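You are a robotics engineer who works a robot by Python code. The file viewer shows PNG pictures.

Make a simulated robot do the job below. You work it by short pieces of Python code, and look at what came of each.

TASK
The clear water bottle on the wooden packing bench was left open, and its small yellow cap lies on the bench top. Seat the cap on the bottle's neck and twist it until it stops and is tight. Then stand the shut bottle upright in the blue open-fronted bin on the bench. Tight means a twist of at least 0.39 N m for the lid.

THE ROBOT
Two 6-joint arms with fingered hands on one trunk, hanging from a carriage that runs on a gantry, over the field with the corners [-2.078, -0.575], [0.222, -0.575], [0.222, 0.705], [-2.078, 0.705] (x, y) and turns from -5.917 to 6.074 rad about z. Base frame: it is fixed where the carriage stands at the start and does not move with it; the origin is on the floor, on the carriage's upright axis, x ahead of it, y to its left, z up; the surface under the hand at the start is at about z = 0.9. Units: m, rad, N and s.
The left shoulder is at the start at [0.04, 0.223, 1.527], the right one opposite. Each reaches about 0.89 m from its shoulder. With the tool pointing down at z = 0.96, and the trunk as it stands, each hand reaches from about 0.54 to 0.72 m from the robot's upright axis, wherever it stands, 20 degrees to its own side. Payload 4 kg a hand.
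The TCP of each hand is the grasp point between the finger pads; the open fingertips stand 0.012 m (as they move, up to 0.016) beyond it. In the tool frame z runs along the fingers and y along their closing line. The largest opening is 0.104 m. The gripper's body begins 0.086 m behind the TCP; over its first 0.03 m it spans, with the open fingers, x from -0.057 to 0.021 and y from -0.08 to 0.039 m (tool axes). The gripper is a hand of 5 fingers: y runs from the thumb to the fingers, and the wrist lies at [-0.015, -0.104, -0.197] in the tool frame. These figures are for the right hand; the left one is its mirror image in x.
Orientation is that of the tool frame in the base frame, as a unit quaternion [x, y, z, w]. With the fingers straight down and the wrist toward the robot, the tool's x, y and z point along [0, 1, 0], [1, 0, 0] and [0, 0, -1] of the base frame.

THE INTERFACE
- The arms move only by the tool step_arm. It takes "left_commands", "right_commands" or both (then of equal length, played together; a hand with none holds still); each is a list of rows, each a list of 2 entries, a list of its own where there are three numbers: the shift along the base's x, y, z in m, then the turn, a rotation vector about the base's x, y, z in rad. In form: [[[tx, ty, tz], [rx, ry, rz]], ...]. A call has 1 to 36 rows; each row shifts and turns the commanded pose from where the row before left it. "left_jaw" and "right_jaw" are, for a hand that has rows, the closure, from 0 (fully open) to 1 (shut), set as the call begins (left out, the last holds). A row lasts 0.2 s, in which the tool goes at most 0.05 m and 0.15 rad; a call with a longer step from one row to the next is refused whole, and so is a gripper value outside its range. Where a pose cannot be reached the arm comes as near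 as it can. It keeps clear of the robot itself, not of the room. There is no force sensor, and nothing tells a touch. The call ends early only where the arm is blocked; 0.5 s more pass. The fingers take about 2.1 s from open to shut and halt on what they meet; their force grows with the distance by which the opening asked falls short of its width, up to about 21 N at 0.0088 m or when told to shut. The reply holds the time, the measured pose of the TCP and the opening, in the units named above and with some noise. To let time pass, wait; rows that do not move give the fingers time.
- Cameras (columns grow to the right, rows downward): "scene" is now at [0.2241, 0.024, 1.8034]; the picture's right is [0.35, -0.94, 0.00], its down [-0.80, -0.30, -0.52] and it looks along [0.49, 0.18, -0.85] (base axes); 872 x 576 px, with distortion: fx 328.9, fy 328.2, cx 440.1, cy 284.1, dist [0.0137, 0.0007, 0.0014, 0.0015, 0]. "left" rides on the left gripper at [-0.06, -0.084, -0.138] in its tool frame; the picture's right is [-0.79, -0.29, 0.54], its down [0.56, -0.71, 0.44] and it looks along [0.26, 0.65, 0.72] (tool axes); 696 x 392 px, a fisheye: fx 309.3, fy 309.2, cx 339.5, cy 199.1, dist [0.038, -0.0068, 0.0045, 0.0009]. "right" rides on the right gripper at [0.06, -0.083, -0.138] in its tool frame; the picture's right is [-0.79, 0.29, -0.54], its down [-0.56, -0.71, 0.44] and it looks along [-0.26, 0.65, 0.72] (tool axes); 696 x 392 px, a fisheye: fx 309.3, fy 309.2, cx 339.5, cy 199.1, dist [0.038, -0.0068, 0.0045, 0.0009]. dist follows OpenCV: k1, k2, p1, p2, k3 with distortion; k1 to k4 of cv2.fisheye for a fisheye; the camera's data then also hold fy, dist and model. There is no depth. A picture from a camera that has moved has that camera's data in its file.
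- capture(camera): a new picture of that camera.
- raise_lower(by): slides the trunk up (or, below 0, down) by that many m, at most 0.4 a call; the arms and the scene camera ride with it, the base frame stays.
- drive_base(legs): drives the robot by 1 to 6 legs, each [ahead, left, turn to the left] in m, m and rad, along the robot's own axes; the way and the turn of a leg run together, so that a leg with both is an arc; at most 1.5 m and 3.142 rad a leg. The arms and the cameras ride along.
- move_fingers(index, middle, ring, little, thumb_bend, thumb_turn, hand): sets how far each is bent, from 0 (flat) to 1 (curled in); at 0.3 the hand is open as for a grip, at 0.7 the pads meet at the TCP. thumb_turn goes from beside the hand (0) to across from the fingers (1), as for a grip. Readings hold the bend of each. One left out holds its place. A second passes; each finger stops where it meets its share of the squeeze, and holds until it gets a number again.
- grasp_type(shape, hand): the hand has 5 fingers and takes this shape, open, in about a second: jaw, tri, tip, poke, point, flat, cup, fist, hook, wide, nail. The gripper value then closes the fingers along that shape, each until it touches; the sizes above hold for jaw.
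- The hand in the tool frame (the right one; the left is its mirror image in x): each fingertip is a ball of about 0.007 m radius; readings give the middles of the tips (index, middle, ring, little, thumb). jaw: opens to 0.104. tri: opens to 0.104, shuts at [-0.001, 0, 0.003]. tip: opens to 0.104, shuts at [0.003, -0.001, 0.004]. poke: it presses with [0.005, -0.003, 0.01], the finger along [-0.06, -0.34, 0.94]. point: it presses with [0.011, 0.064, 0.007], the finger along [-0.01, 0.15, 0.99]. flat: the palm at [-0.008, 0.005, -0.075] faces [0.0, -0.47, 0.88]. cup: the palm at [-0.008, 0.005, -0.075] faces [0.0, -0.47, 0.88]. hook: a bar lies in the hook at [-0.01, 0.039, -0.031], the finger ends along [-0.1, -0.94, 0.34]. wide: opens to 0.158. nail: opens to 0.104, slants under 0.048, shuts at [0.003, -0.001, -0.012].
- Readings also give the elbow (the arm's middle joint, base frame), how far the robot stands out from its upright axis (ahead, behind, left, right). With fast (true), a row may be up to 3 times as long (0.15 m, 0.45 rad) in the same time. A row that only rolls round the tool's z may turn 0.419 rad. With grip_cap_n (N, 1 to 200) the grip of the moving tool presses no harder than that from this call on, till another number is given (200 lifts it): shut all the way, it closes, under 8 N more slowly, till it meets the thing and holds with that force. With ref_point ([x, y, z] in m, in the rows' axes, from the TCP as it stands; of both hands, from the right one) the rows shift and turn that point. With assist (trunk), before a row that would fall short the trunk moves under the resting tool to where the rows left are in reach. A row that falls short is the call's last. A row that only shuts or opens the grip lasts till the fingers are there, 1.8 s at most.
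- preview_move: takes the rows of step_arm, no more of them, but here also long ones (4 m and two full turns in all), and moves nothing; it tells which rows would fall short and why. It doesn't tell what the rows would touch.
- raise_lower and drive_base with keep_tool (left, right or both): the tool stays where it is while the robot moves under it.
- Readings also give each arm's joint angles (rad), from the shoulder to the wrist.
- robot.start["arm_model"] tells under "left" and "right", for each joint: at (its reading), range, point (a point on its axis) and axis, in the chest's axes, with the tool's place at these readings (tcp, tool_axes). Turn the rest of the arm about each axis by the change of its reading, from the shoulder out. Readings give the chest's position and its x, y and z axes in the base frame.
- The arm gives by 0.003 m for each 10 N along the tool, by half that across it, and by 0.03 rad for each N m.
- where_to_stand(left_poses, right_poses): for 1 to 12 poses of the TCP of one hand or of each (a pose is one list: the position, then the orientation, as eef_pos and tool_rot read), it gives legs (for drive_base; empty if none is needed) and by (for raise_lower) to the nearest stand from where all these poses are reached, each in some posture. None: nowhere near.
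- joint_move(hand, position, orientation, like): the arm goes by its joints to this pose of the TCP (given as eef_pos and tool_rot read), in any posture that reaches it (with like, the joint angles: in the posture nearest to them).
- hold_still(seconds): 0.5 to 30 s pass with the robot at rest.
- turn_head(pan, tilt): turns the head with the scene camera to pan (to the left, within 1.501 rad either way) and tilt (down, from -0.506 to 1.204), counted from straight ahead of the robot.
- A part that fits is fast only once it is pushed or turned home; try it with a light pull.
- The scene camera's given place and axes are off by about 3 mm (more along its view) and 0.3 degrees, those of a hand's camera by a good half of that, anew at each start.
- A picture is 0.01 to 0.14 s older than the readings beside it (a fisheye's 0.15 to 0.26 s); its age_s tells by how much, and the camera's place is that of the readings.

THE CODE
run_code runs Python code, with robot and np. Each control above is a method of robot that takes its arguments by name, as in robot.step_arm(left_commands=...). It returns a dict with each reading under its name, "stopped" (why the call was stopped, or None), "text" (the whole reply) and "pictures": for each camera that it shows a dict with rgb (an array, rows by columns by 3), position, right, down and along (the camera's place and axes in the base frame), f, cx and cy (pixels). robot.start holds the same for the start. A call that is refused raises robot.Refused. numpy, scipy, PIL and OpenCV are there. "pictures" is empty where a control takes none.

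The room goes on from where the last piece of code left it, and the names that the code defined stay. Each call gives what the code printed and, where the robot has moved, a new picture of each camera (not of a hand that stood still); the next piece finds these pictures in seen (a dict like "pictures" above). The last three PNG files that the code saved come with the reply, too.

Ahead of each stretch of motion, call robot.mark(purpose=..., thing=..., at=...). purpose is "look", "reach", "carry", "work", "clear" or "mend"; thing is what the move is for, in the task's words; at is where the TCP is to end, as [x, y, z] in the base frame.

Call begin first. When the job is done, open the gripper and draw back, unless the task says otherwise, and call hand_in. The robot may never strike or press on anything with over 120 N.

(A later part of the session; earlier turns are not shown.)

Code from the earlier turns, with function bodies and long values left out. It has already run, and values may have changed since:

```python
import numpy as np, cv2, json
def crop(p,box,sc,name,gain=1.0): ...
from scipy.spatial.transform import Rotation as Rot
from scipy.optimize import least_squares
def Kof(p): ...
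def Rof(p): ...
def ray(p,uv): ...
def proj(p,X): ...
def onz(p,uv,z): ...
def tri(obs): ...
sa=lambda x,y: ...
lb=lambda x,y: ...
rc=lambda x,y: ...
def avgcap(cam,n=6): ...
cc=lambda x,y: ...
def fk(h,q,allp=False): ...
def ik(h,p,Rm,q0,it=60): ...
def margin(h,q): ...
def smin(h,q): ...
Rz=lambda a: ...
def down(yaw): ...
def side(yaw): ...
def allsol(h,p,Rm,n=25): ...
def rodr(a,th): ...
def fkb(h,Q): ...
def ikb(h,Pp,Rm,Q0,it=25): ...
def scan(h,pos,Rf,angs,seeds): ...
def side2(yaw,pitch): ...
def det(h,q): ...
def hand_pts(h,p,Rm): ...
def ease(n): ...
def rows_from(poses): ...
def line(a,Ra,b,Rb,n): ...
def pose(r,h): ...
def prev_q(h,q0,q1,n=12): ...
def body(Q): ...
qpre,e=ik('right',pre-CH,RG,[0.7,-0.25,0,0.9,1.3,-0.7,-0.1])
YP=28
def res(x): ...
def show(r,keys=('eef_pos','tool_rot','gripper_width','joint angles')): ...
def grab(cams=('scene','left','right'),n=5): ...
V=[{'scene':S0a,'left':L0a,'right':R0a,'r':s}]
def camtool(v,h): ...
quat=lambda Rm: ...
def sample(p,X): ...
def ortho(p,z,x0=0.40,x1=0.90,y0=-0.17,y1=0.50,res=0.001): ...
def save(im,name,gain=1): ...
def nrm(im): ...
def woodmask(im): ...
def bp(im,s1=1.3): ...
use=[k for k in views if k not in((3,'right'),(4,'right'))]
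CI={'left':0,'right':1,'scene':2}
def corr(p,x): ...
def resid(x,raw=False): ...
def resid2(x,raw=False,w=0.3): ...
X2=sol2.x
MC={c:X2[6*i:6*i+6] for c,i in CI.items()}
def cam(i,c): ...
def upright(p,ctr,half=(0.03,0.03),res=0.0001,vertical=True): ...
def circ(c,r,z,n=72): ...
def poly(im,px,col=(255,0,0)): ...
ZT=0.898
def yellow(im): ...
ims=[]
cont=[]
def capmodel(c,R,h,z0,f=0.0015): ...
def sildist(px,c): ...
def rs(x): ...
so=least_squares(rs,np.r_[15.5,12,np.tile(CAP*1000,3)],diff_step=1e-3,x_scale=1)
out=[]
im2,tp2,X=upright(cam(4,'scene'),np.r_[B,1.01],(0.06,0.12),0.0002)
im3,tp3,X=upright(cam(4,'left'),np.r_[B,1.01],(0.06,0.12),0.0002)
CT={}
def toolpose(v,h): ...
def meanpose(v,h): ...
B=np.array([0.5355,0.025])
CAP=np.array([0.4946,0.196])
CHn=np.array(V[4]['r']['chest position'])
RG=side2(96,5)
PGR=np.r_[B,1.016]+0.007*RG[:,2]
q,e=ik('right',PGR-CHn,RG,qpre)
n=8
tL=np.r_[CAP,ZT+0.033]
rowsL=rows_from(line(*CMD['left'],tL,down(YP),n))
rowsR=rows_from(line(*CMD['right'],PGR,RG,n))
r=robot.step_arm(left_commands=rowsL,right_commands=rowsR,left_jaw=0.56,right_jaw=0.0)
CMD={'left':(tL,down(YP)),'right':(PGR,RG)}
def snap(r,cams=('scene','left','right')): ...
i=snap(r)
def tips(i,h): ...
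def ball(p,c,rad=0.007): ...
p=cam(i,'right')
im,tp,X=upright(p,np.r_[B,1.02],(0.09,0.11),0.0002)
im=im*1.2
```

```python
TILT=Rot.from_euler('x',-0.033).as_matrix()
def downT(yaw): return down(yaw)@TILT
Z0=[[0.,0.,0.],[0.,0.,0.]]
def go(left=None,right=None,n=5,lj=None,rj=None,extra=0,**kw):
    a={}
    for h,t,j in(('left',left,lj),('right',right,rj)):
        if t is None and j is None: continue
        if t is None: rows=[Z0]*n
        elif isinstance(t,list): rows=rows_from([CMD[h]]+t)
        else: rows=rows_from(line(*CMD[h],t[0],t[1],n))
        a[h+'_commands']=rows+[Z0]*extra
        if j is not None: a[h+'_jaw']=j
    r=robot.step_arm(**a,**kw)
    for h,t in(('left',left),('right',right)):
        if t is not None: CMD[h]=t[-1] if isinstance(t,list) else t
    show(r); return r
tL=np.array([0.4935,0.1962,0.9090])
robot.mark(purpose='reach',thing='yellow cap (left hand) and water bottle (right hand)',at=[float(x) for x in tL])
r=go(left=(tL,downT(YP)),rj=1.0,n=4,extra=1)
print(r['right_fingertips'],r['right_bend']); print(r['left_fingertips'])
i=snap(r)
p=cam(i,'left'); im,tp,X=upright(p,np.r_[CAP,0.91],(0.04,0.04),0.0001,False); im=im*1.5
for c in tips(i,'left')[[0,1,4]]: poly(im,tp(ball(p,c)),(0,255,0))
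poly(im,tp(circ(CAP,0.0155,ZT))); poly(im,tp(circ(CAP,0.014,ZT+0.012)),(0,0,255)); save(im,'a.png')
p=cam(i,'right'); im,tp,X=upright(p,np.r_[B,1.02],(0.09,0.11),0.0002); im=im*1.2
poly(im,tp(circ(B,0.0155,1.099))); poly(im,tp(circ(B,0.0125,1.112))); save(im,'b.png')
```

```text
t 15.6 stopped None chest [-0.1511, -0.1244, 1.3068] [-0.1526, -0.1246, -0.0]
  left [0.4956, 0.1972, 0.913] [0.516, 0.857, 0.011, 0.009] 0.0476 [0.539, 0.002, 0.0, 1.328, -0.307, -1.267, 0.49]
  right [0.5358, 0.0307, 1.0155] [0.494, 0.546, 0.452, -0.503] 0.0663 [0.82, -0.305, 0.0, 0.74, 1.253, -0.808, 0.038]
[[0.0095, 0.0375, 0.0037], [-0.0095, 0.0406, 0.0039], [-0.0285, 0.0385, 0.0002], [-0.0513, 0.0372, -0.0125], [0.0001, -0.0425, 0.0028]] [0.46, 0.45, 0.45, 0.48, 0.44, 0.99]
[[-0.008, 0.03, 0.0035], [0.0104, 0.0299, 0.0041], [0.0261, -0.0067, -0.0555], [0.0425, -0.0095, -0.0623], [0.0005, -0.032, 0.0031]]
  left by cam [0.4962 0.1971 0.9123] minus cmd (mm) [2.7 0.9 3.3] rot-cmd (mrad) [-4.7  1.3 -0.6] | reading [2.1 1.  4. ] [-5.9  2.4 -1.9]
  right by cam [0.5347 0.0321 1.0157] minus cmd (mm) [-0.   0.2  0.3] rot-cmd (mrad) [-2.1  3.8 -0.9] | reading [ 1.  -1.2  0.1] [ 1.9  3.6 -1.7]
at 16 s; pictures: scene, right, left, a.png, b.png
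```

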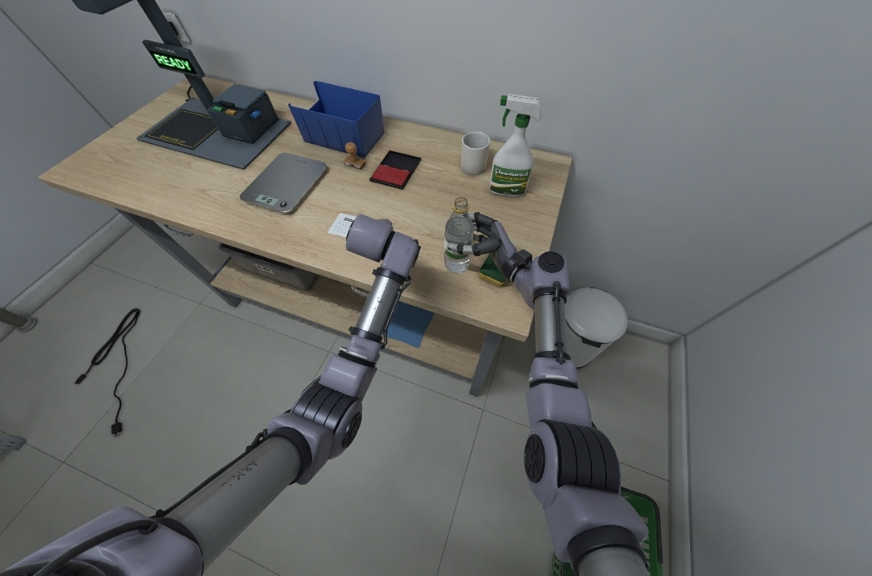

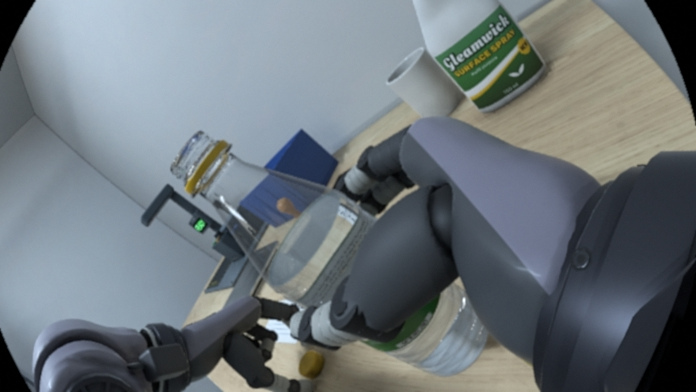

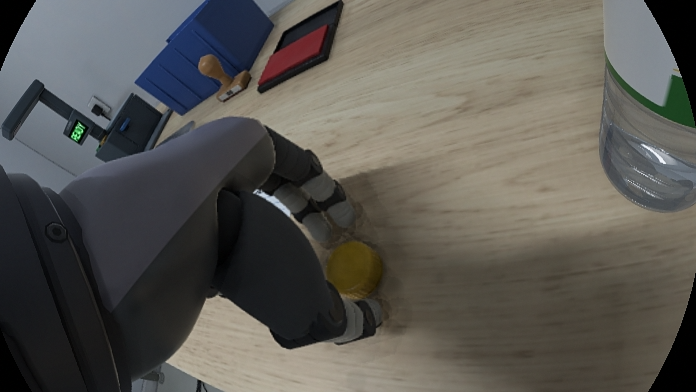

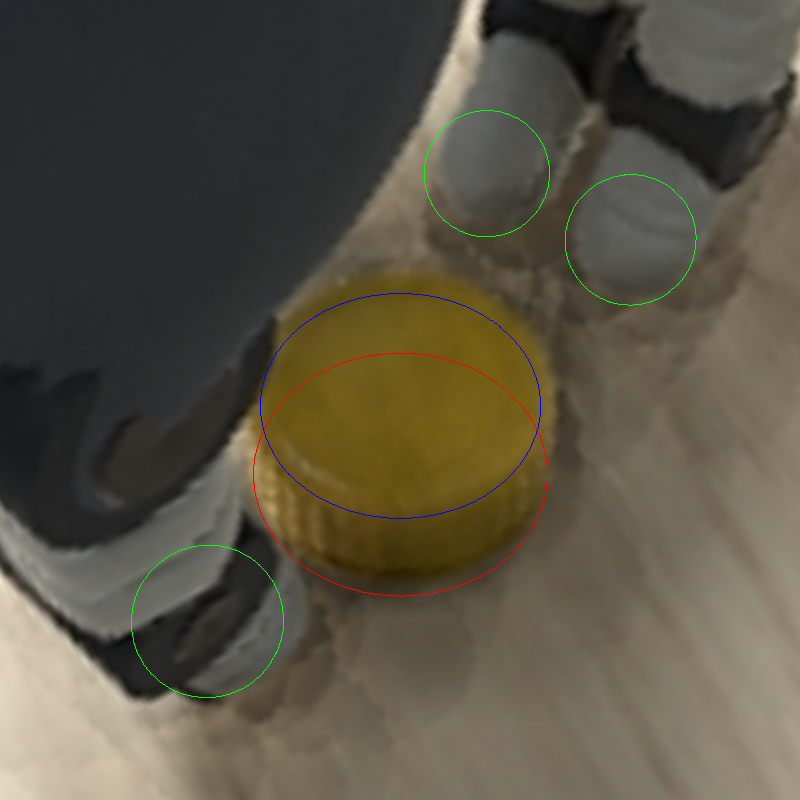

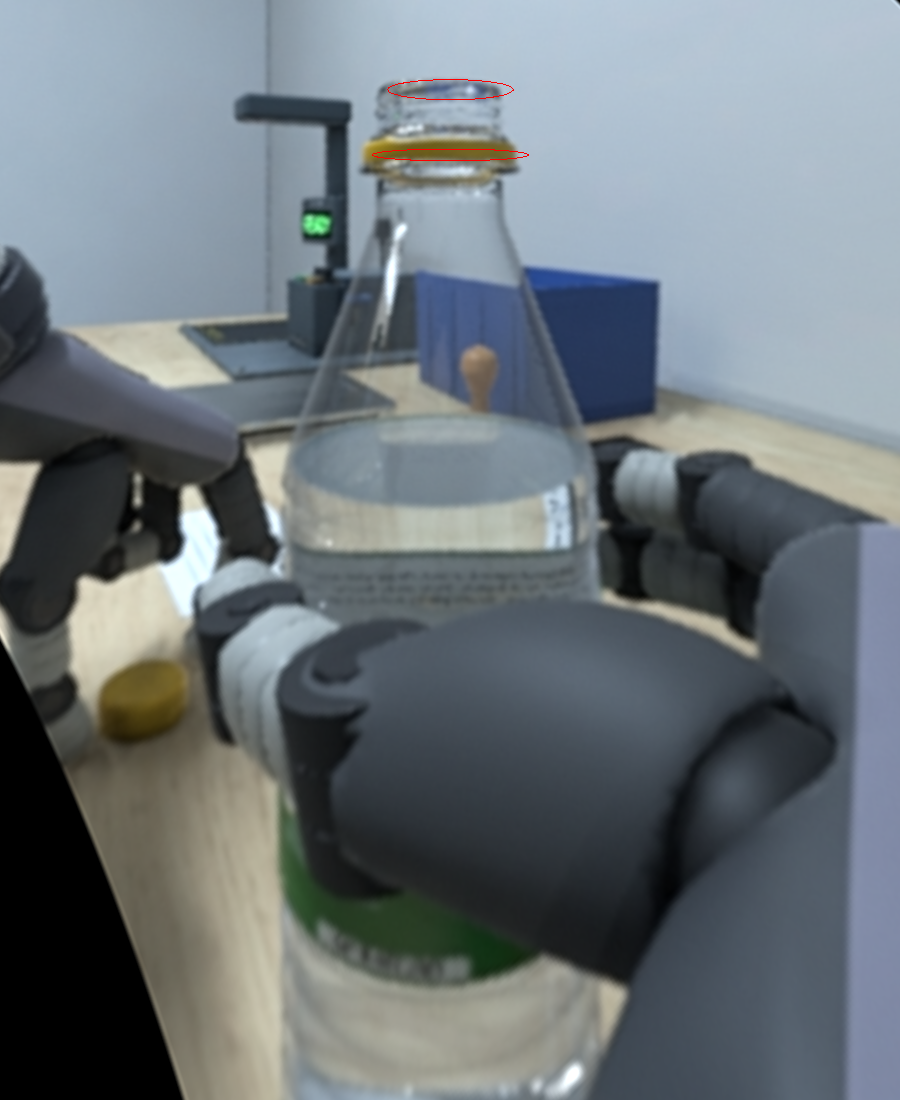

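```python
tL=np.array([0.4944,0.1958,0.9122])
r=go(left=(tL,downT(YP)),lj=1.0,n=1,extra=4)
print(r['right_fingertips'],r['right_bend']); print(r['left_fingertips'],r['left_bend'])
i=snap(r)
p=cam(i,'left'); im,tp,X=upright(p,np.r_[CAP,0.91],(0.04,0.04),0.0001,False); im=im*1.7
for c in tips(i,'left')[[0,1,4]]: poly(im,tp(ball(p,c)),(0,255,0))
poly(im,tp(circ(CAP,0.0155,0.901))); poly(im,tp(circ(CAP,0.014,0.913)),(0,0,255)); save(im,'a.png')
p=cam(i,'right'); im,tp,X=upright(p,np.r_[CAP,0.91],(0.05,0.04),0.0001,False); im=im*1.5; save(im,'b.png')
```

```text
t 17.4 stopped None chest [-0.1512, -0.1244, 1.3067] [-0.1526, -0.1246, -0.0]
  left [0.495, 0.1963, 0.9124] [0.516, 0.857, 0.012, 0.008] 0.0249 [0.539, 0.0, 0.0, 1.328, -0.312, -1.265, 0.49]
  right [0.5357, 0.0309, 1.0154] [0.494, 0.546, 0.452, -0.503] 0.0517 [0.822, -0.305, 0.0, 0.738, 1.257, -0.808, 0.033]
[[0.0083, 0.0288, 0.0041], [-0.0103, 0.0304, 0.0038], [-0.0289, 0.0308, 0.0], [-0.0492, 0.0289, -0.0121], [0.0, -0.0394, 0.0029]] [0.53, 0.53, 0.53, 0.54, 0.48, 0.99]
[[-0.007, 0.0161, 0.0046], [0.0102, 0.017, 0.0041], [0.0261, -0.0067, -0.0555], [0.0425, -0.0095, -0.0623], [-0.0005, -0.0262, 0.0038]] [0.63, 0.62, 0.95, 0.96, 0.57, 1.0]
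  left by cam [0.4956 0.1954 0.9123] minus cmd (mm) [ 1.2 -0.4  0.1] rot-cmd (mrad) [-3.1  1.8 -0.6] | reading [0.6 0.5 0.2] [-3.1  3.1 -1.8]
  right by cam [0.5344 0.0323 1.0156] minus cmd (mm) [-0.4  0.4  0.3] rot-cmd (mrad) [-2.   1.4 -0.1] | reading [ 0.9 -1.   0. ] [ 1.9  3.6 -1.7]
at 17 s; pictures: scene, right, left, a.png, b.png
```

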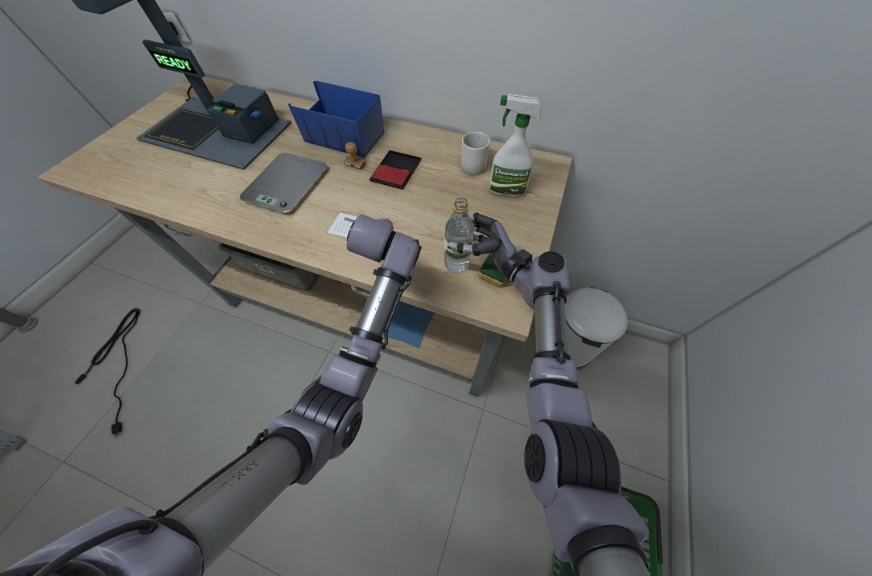

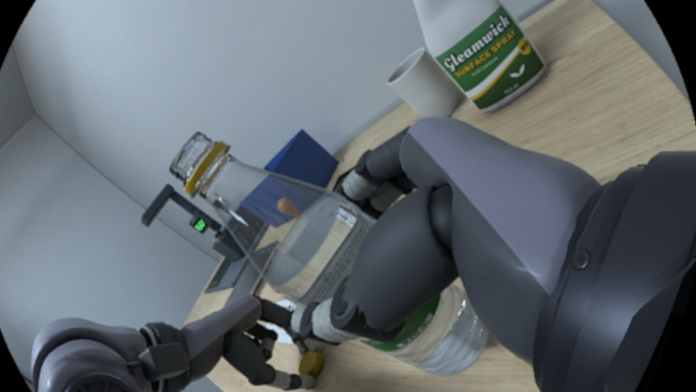

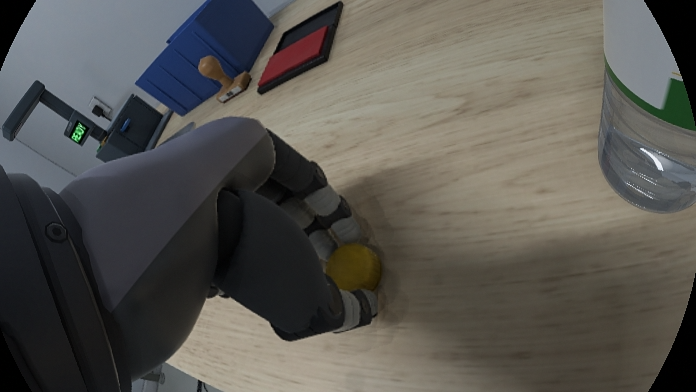

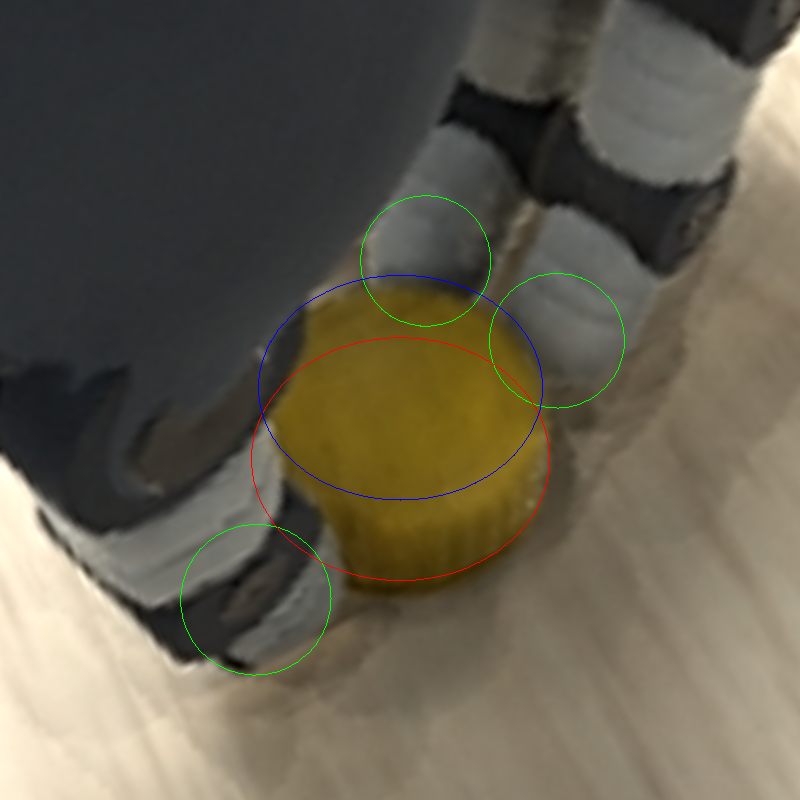

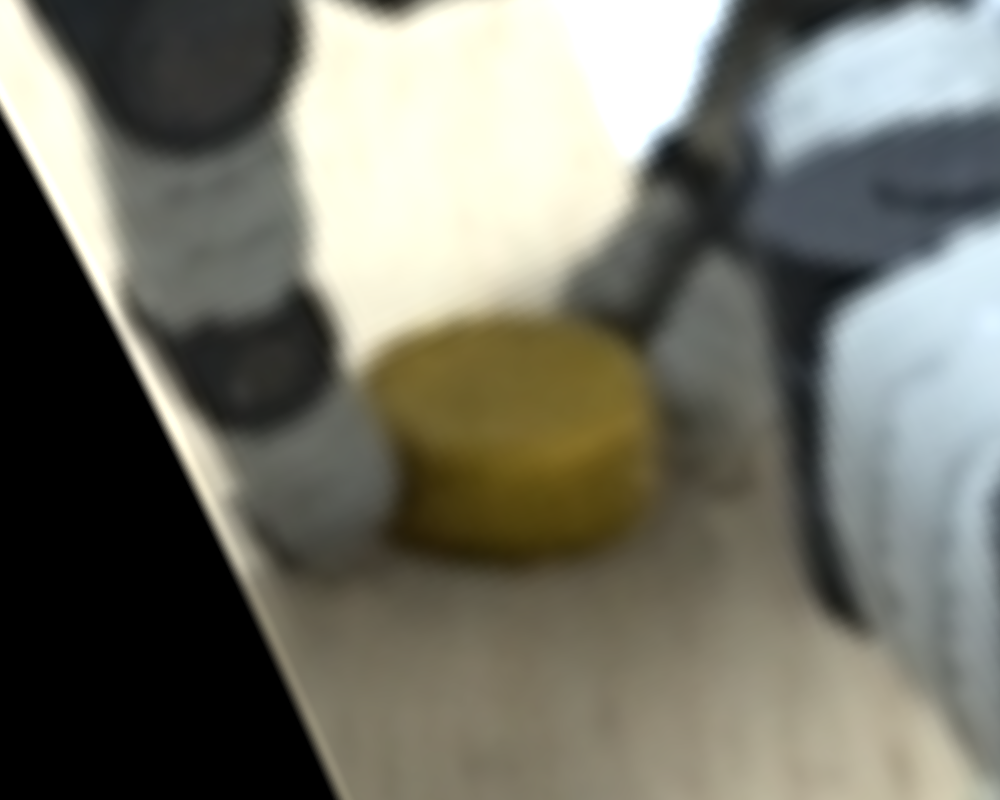

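```python
def cmdcam(i,h,T=None):
    # the hand camera placed by the commanded pose rather than by the noisy readings
    p=dict(V[i][h]); a,Ra=T if T is not None else CMD[h]
    p['position']=a+Ra@CT[h][0]; p['right'],p['down'],p['along']=(Ra@CT[h][1]).T
    return corr(p,MC[h])
outs=[]
for j in (5,6,7):
    p=cmdcam(j,'right'); im,tp,X=upright(p,np.r_[B,1.01],(0.05,0.115),0.0002); im=im*1.2
    for dx in (-0.0327,0.0327,-0.0155,0.0155):
        x=int(round((0.05+dx)/0.0002)); 
        for y in range(0,1150,12): cv2.line(im,(x,y),(x,y+3),(255,0,0),1)
    outs.append(im)
save(np.concatenate(outs,1),'a.png')
outs=[]
for j in (4,5,6,7):
    p=cam(j,'scene'); im,tp,X=upright(p,np.r_[B,1.01],(0.05,0.13),0.00025); outs.append(im*1.3)
save(np.concatenate(outs,1),'b.png')
```

```text
at 17 s; pictures: a.png, b.png
```

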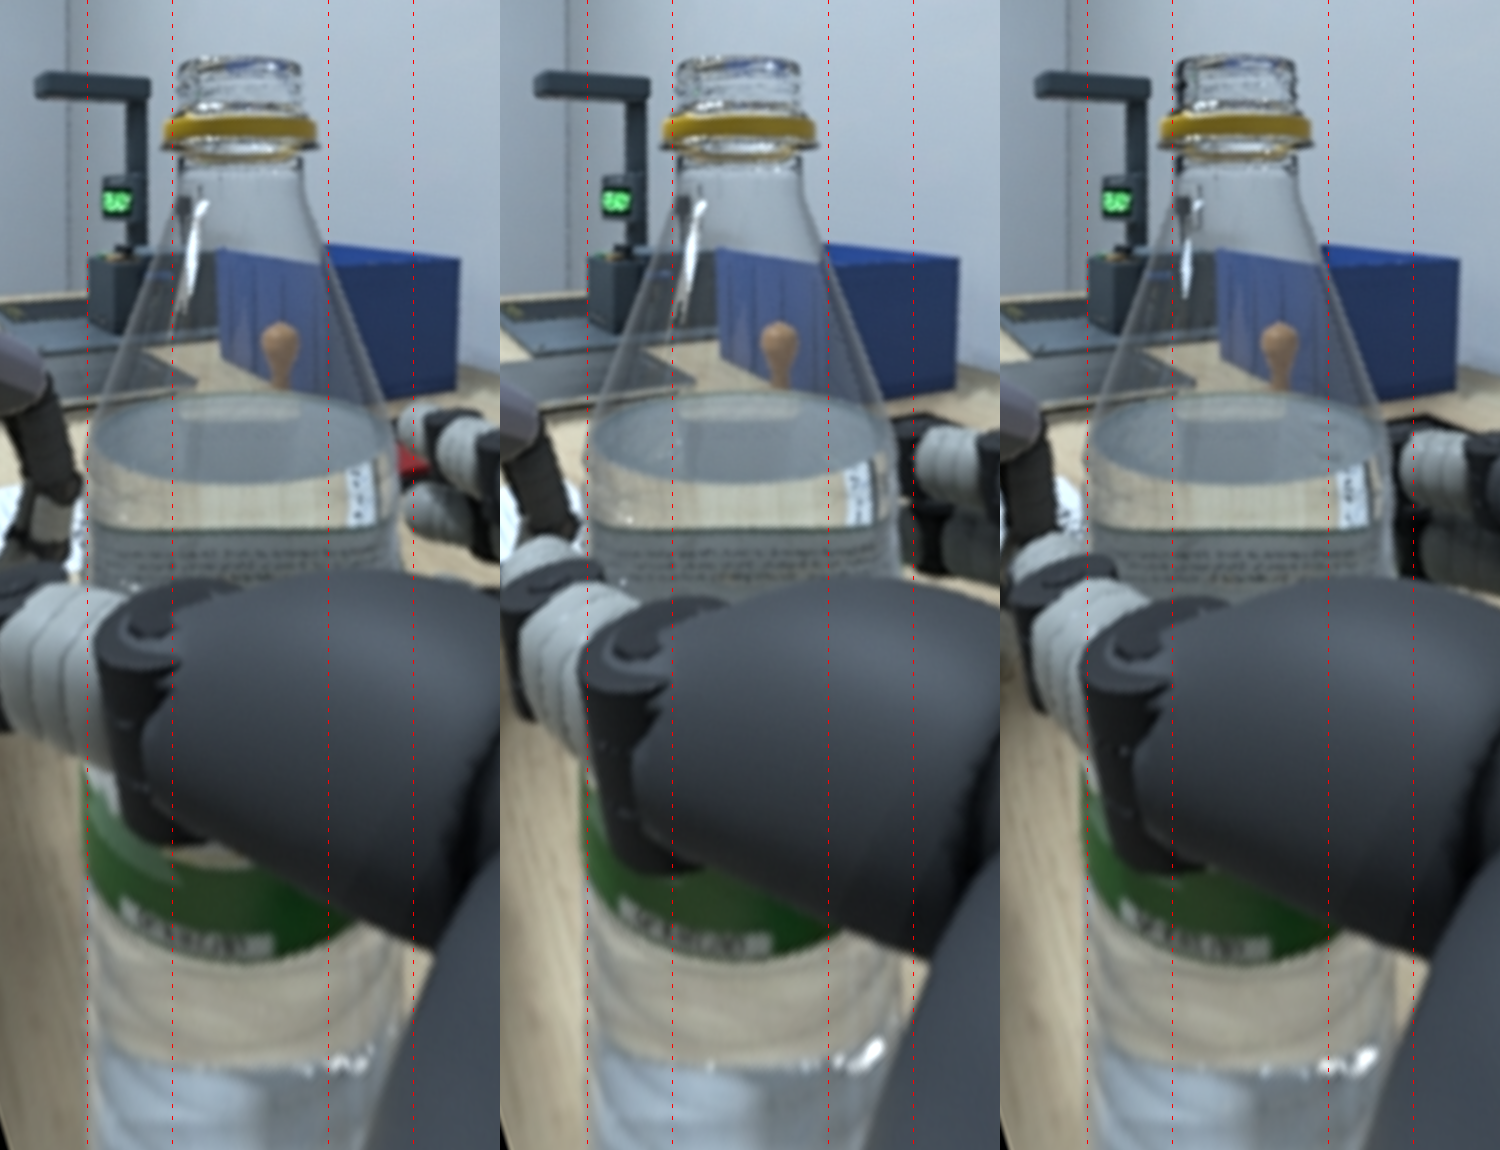

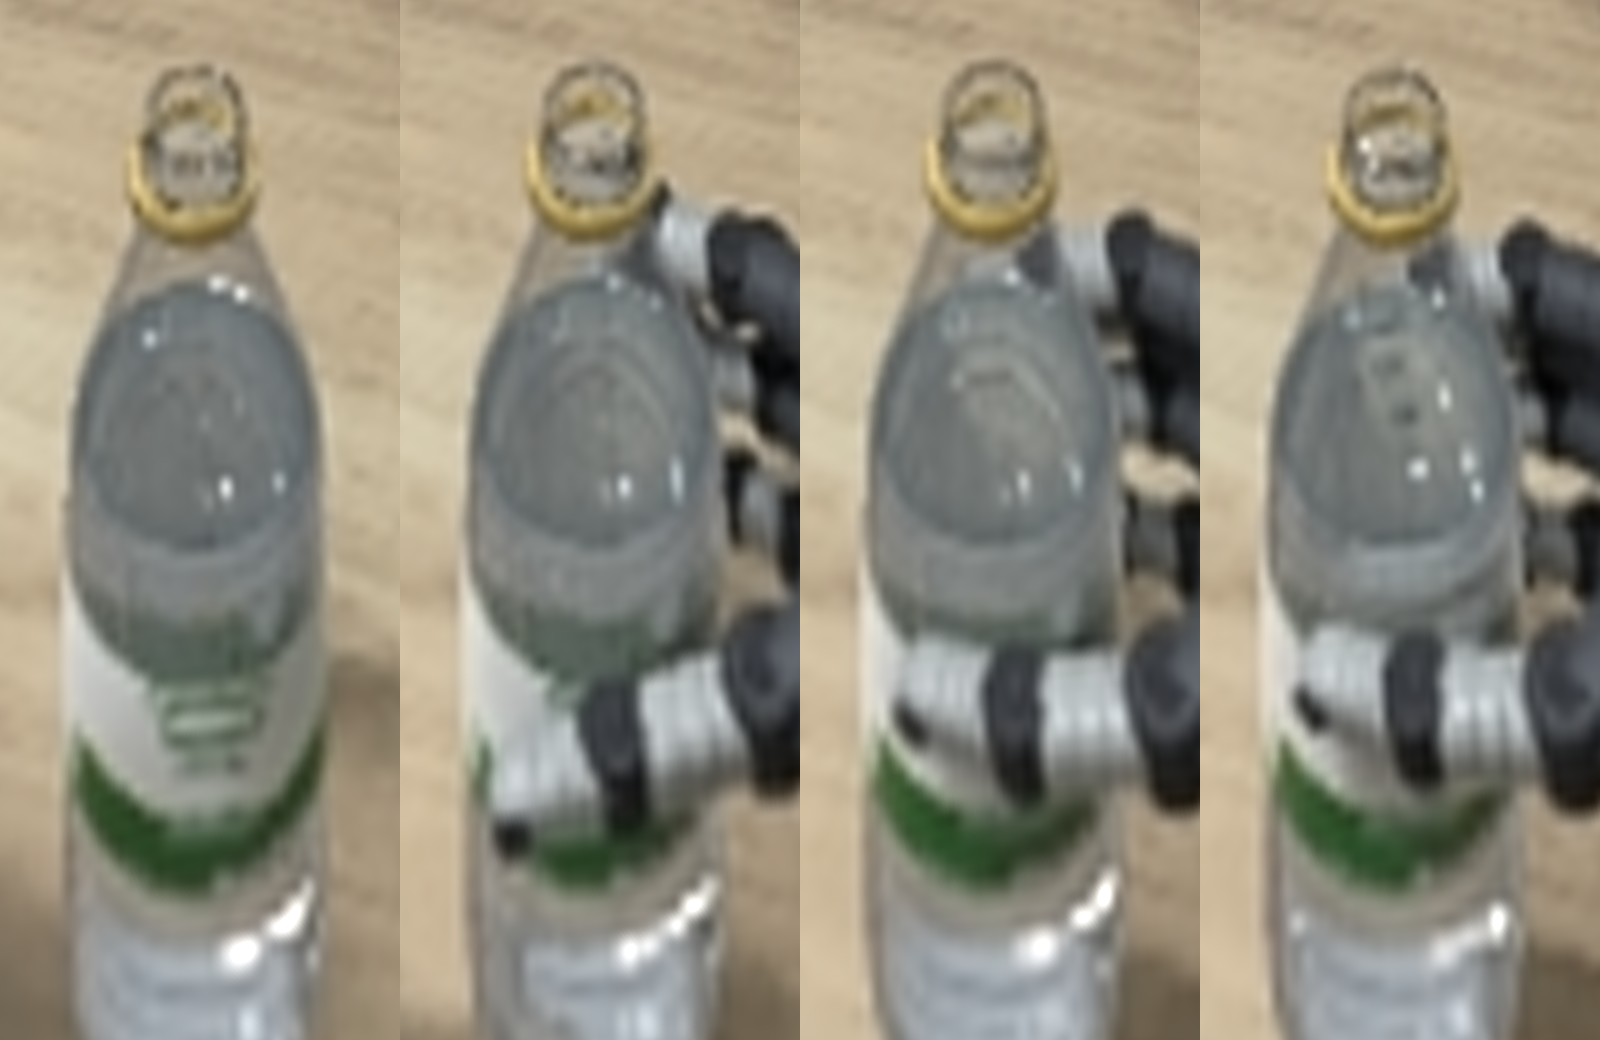

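```python
NECK=np.array([0.5332,0.0262]); CAPT=np.array([0.0008,-0.004,0.0113])
def bez(Ps,u):
    Ps=[np.array(p,float) for p in Ps]
    while len(Ps)>1: Ps=[a+(b-a)*u for a,b in zip(Ps[:-1],Ps[1:])]
    return Ps[0]
def along(Ps,n):
    uu=np.linspace(0,1,400); pp=np.array([bez(Ps,u) for u in uu]); sl=np.r_[0,np.cumsum(np.linalg.norm(np.diff(pp,axis=0),axis=1))]
    w=np.arange(1,n+1)/n; w=0.2*w+0.8*(0.5-0.5*np.cos(np.pi*w))
    return [np.array([np.interp(x*sl[-1],sl,pp[:,k]) for k in range(3)]) for x in w]
Rm=downT(YP); tgt=np.r_[NECK,1.124]-Rm@CAPT; print(tgt)
path=along([CMD['left'][0],[0.4944,0.196,1.08],[0.50,0.17,1.20],[0.535,0.04,1.16],tgt],14)
for p_ in path: print(p_,'d %.3f'%np.hypot(*(p_[:2]-NECK)))
poses=[(p_,Rm) for p_ in path]
t=robot.preview_move(left_commands=rows_from([CMD['left']]+poses))['text']; print(t)
if t.startswith('every'):
    robot.mark(purpose='carry',thing='yellow cap',at=[float(x) for x in tgt])
    r=go(left=poses); print(r['left_fingertips'],r['right_fingertips']); i=snap(r)
    p=cmdcam(i,'right'); im,tp,X=upright(p,np.r_[NECK,1.12],(0.045,0.04),0.00008); save(im*1.2,'a.png')
    p=cmdcam(i,'left'); im,tp,X=upright(p,np.r_[NECK,1.12],(0.045,0.04),0.00008,False); im=im*1.3
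    poly(im,tp(circ(NECK,0.0155,1.099))); poly(im,tp(circ(NECK,0.0125,1.112)));poly(im,tp(circ(NECK,0.0155,1.124)),(0,0,255));poly(im,tp(circ(NECK,0.014,1.136)),(0,0,255)); save(im,'b.png')
```

```text
[0.5368 0.0272 1.1354]
[0.4944 0.1958 0.9211] d 0.174
[0.4945 0.1956 0.937 ] d 0.174
[0.4946 0.1949 0.9596] d 0.173
[0.495  0.1932 0.9878] d 0.171
[0.4959 0.1895 1.0203] d 0.168
[0.4976 0.1826 1.0556] d 0.160
[0.5006 0.1707 1.0911] d 0.148
[0.5054 0.1517 1.123 ] d 0.129
[0.5123 0.125  1.1458] d 0.101
[0.52   0.095  1.1558] d 0.070
[0.527  0.0677 1.1554] d 0.042
[0.5323 0.0466 1.1495] d 0.020
[0.5356 0.0331 1.1419] d 0.007
[0.5368 0.0272 1.1354] d 0.004
every row is in reach
left fingertips at the last pose, as now bent (base frame): [[0.555, 0.028, 1.131], [0.548, 0.044, 1.131], [0.518, 0.046, 1.189], [0.508, 0.059, 1.196], [0.515, 0.015, 1.131]]
t 20.7 stopped None chest [-0.1514, -0.1245, 1.3067] [-0.1526, -0.1246, -0.0]
  left [0.537, 0.0265, 1.1349] [0.516, 0.856, 0.013, 0.009] 0.0195 [0.983, -0.356, 0.0, 1.199, -0.628, -1.621, 0.511]
  right [0.5355, 0.0308, 1.0155] [0.494, 0.546, 0.452, -0.503] 0.0509 [0.822, -0.305, 0.0, 0.74, 1.255, -0.808, 0.035]
[[-0.007, 0.0161, 0.0046], [0.0099, 0.0143, 0.0039], [0.0267, -0.0052, -0.0652], [0.0429, -0.0068, -0.0703], [0.0003, -0.0233, 0.003]] [[0.0083, 0.0288, 0.0041], [-0.0103, 0.0289, 0.004], [-0.0283, 0.0301, 0.0004], [-0.049, 0.027, -0.0115], [-0.0004, -0.0408, 0.003]]
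  left by cam [0.5366 0.0261 1.1355] minus cmd (mm) [-0.2 -1.1  0.1] rot-cmd (mrad) [-1.8  0.7 -2. ] | reading [ 0.2 -0.7 -0.5] [-2.4  0.3 -2.9]
  right by cam [0.5343 0.0316 1.0156] minus cmd (mm) [-0.4 -0.3  0.2] rot-cmd (mrad) [ 2.   1.8 -0.7] | reading [ 0.7 -1.1  0.1] [ 1.9  3.6 -1.7]
at 21 s; pictures: scene, left, a.png, b.png
```

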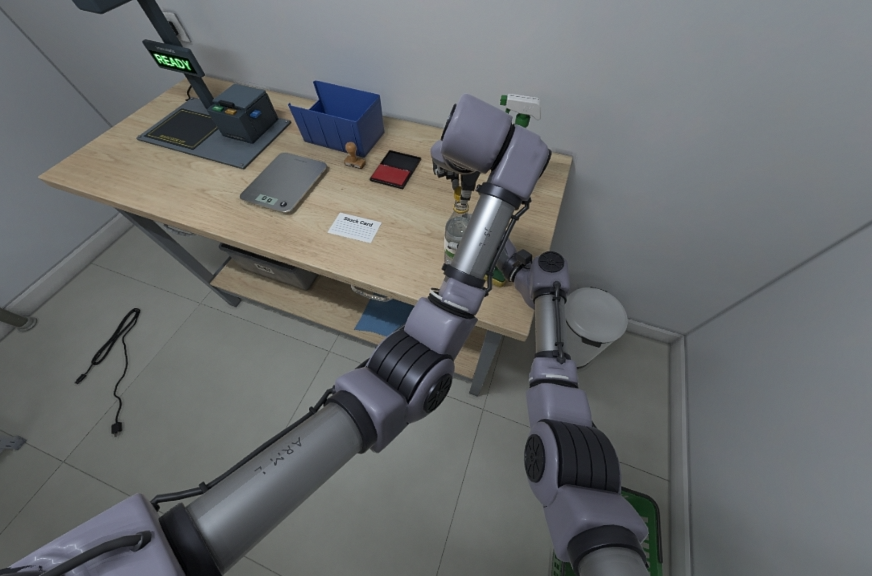

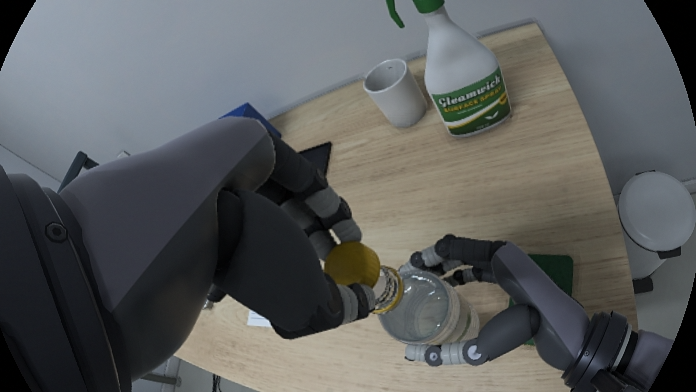

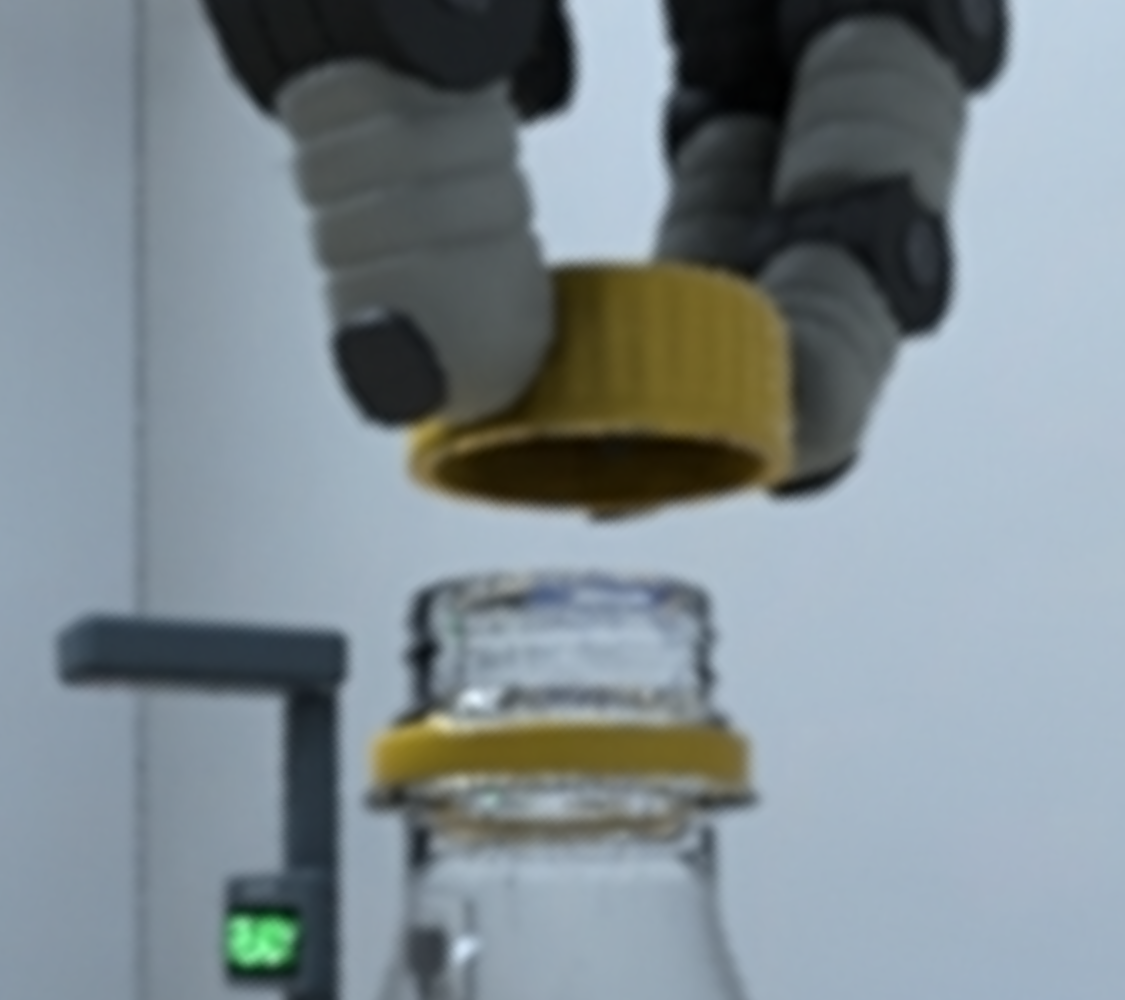

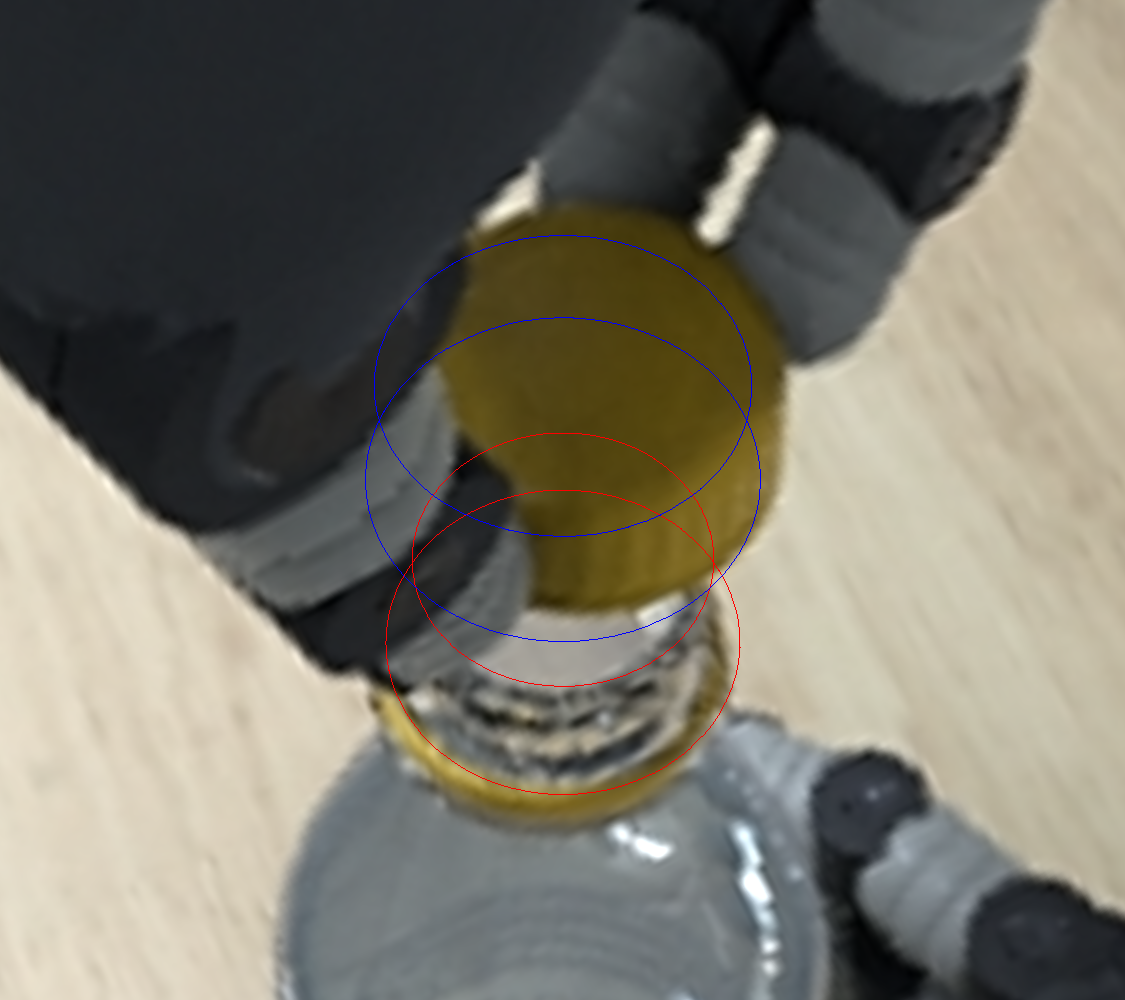

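```python
def edgepts(im,seeds,ctr,half=22,chan=None):
    # refine rough edge points along the direction from ctr, at the steepest fall of yellowness
    y=cv2.GaussianBlur(yellow(im) if chan is None else chan,(0,0),2.0); out=[]
    for sx in seeds:
        sx=np.array(sx,float); d=sx-ctr; d/=np.linalg.norm(d); t=np.arange(-half,half+1); P_=sx+t[:,None]*d
        val=cv2.remap(y,P_[None,:,0].astype(np.float32),P_[None,:,1].astype(np.float32),cv2.INTER_LINEAR)[0]
        g=-np.gradient(val); g=np.clip(g-0.5*g.max(),0,None); out.append(sx+(g@t/g.sum())*d)
    return np.array(out)
def cyl(c,R,z0,h,f=0.0,tilt=(0,0)):
    X=np.r_[circ((0,0),R,0),circ((0,0),R,h-f),circ((0,0),R-0.3*f,h-0.3*f),circ((0,0),R-f,h)]
    return X@Rot.from_rotvec([tilt[0],tilt[1],0]).as_matrix().T+np.r_[c,z0]
pR=cmdcam(i,'right'); imR,tpR,_=upright(pR,np.r_[NECK,1.12],(0.045,0.04),0.00008)
pL_=cmdcam(i,'left'); imL,tpL,_=upright(pL_,np.r_[NECK,1.12],(0.045,0.04),0.00008,False)
capR=edgepts(imR,[(580,264),(640,263),(700,270),(750,285),(790,330),(793,400),(790,460),(740,492),(690,503),(540,507),(480,498),(430,482),(410,460)],np.array([602,400]))
capL=edgepts(imL,[(490,226),(560,205),(620,205),(680,228),(740,268),(775,325),(786,400),(780,470),(755,535),(705,578),(640,603),(570,612)],np.array([590,400]))
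ringRs=np.r_[edgepts(imR,[(373,762),(750,762)],np.array([561,762])),edgepts(imR,[(561,723),(500,724),(620,724)],np.array([561,1500]),12)]
ringL=edgepts(imL,[(370,700),(395,750),(440,793),(490,814),(550,822),(610,810),(660,785),(700,748),(727,690)],np.array([550,660]),16)
def fit(x,tilt=False):
    x=x/1000
    cap=cyl(x[0:2],x[3],x[2],x[4],0.002,x[9:11]*10 if tilt else (0,0)); ring=cyl(x[5:7],x[8],x[7]-0.0042,0.0042)
    return np.r_[sildist(tpR(cap),capR),sildist(tpL(cap),capL),sildist(tpR(ring),ringRs),sildist(tpL(ring),ringL)]
x0=np.array([537,028.,1123,15.5,12,533,26,1101,15.3,0,0])
def lsq(f,x0):
    return least_squares(lambda d:f(x0+d),np.zeros(len(x0)),jac=lambda d:np.array([(f(x0+d+0.05*e)-f(x0+d-0.05*e))/0.1 for e in np.eye(len(x0))]).T)
for tl in(False,True):
    so=lsq(lambda x:np.r_[fit(x,tl),0.01*x[9:]],x0); x=x0+so.x; print(x.round(2),'offset',(x[:2]-x[5:7]).round(2),'rms px',so.fun.std().round(2))
for im,tp,pts in((imR,tpR,np.r_[capR,ringRs]),(imL,tpL,np.r_[capL,ringL])):
    for q in pts: cv2.circle(im,(int(q[0]),int(q[1])),3,(255,0,0),-1)
    y=x/1000
    for X in(cyl(y[0:2],y[3],y[2],y[4],0.002,y[9:11]*10),cyl(y[5:7],y[8],y[7]-0.0042,0.0042)):
        hl=cv2.convexHull(tp(X).astype(np.float32))[:,0]; poly(im,np.r_[hl,hl[:1]],(0,255,0))
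save(np.concatenate([imR[150:900,250:900],imL[150:900,250:900]],1),'a.png',1.3)
p=cam(i,'scene'); im,tp,X=upright(p,np.r_[NECK,1.12],(0.045,0.04),0.00012,False); save(im,'b.png',1.3)
```

```text
[ 536.71   27.76 1123.93   15.18   11.7   531.82   25.42 1100.13   14.97    0.      0.  ] offset [4.89 2.34] rms px 6.73
[ 537.12   27.84 1123.36   14.88   12.66  531.82   25.42 1100.13   14.97    3.85   -5.59] offset [5.3  2.41] rms px 6.33
at 21 s; pictures: a.png, b.png
```

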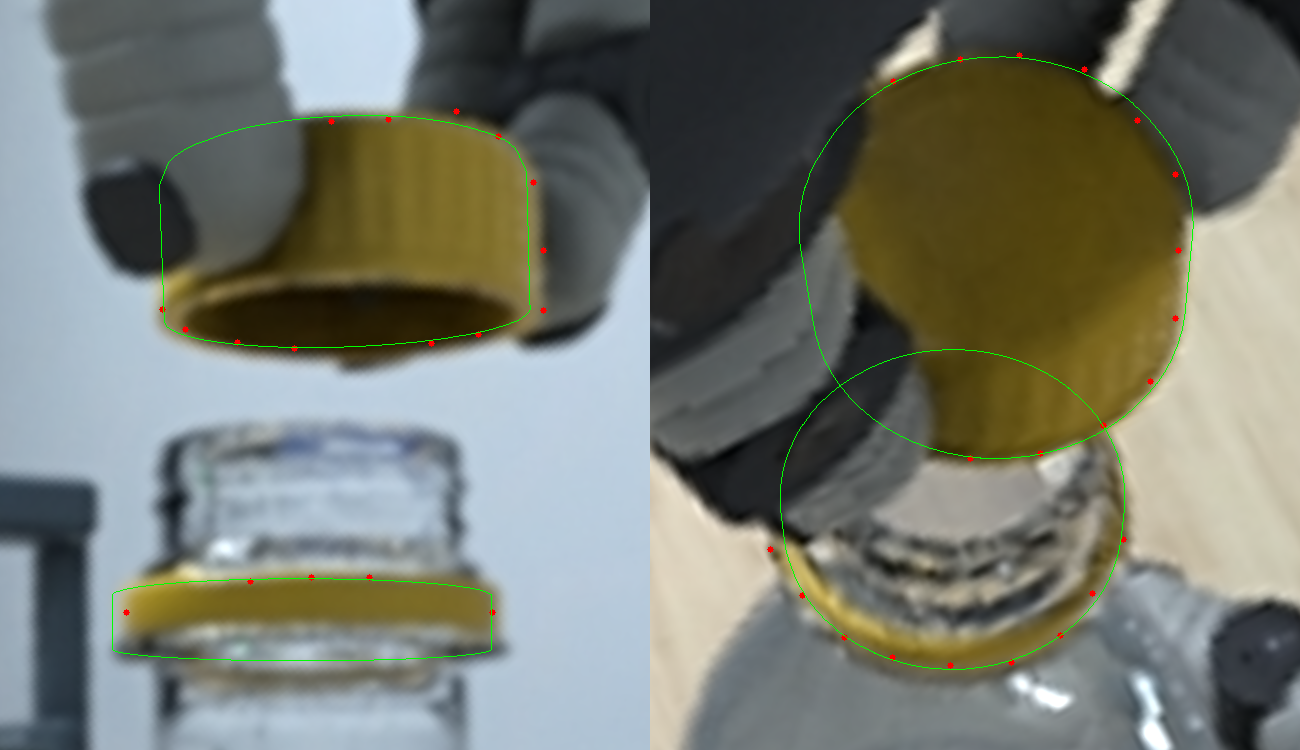

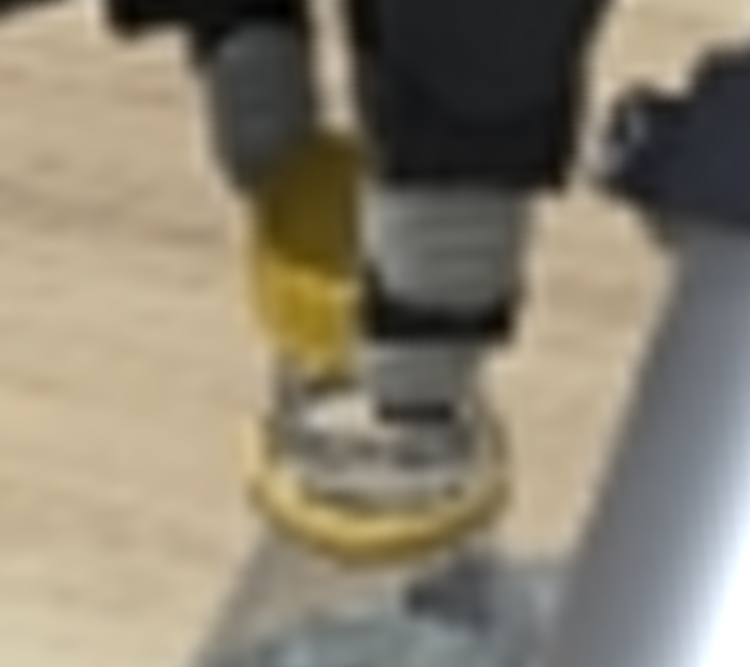

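```python
imL,tpL,XL=upright(pL_,np.r_[NECK,1.12],(0.045,0.04),0.00008,False)
def back(p,X,px,z):
    Y=np.array([X[int(round(b)),int(round(a))] for a,b in px]); d=Y-p['position']; return p['position']+d*((z-p['position'][2])/d[:,2])[:,None]
def cfit(Pp,R=None):
    if R is None:
        so=least_squares(lambda x:np.hypot(Pp[:,0]-x[0],Pp[:,1]-x[1])-x[2],[*NECK,0.015],x_scale=0.001)
    else: so=least_squares(lambda x:np.hypot(Pp[:,0]-x[0],Pp[:,1]-x[1])-R,NECK,x_scale=0.001)
    return (so.x*1000).round(2),(so.fun.std()*1000).round(2)
capb=[(770,505),(745,548),(712,577),(670,597),(620,609),(575,611),(535,606)]
ringb=[(374,712),(398,753),(440,792),(490,814),(550,821),(610,810),(660,785),(700,748),(724,700)]
for R in(0.0153,None):
    print('cap',cfit(back(pL_,XL,capb,1.1228),R),'ring',cfit(back(pL_,XL,ringb,1.0968),R))
capt=[(480,233),(520,213),(570,203),(620,205),(680,226),(735,262),(765,305),(783,360)]
print('cap top',cfit(back(pL_,XL,capt,1.1338),0.0150),cfit(back(pL_,XL,capt,1.1338)))
im=imL.copy()
for q in capb+ringb+capt: cv2.circle(im,q,2,(255,0,0),-1)
save(cv2.resize(im[170:870,320:840],None,fx=2,fy=2,interpolation=cv2.INTER_CUBIC),'a.png',1.7)
print(pR['position'],pL_['position'])
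```

```text
cap (array([536.41,  28.09]), np.float64(0.06)) ring (array([531.22,  25.21]), np.float64(0.24))
cap (array([536.41,  28.04,  15.25]), np.float64(0.06)) ring (array([531.58,  26.02,  16.  ]), np.float64(0.06))
cap top (array([536.46,  29.12]), np.float64(0.22)) (array([536.81,  29.38,  14.65]), np.float64(0.21))
[ 0.4645 -0.1109  1.0866] [ 0.4883 -0.0664  1.2707]
at 21 s; pictures: a.png
```

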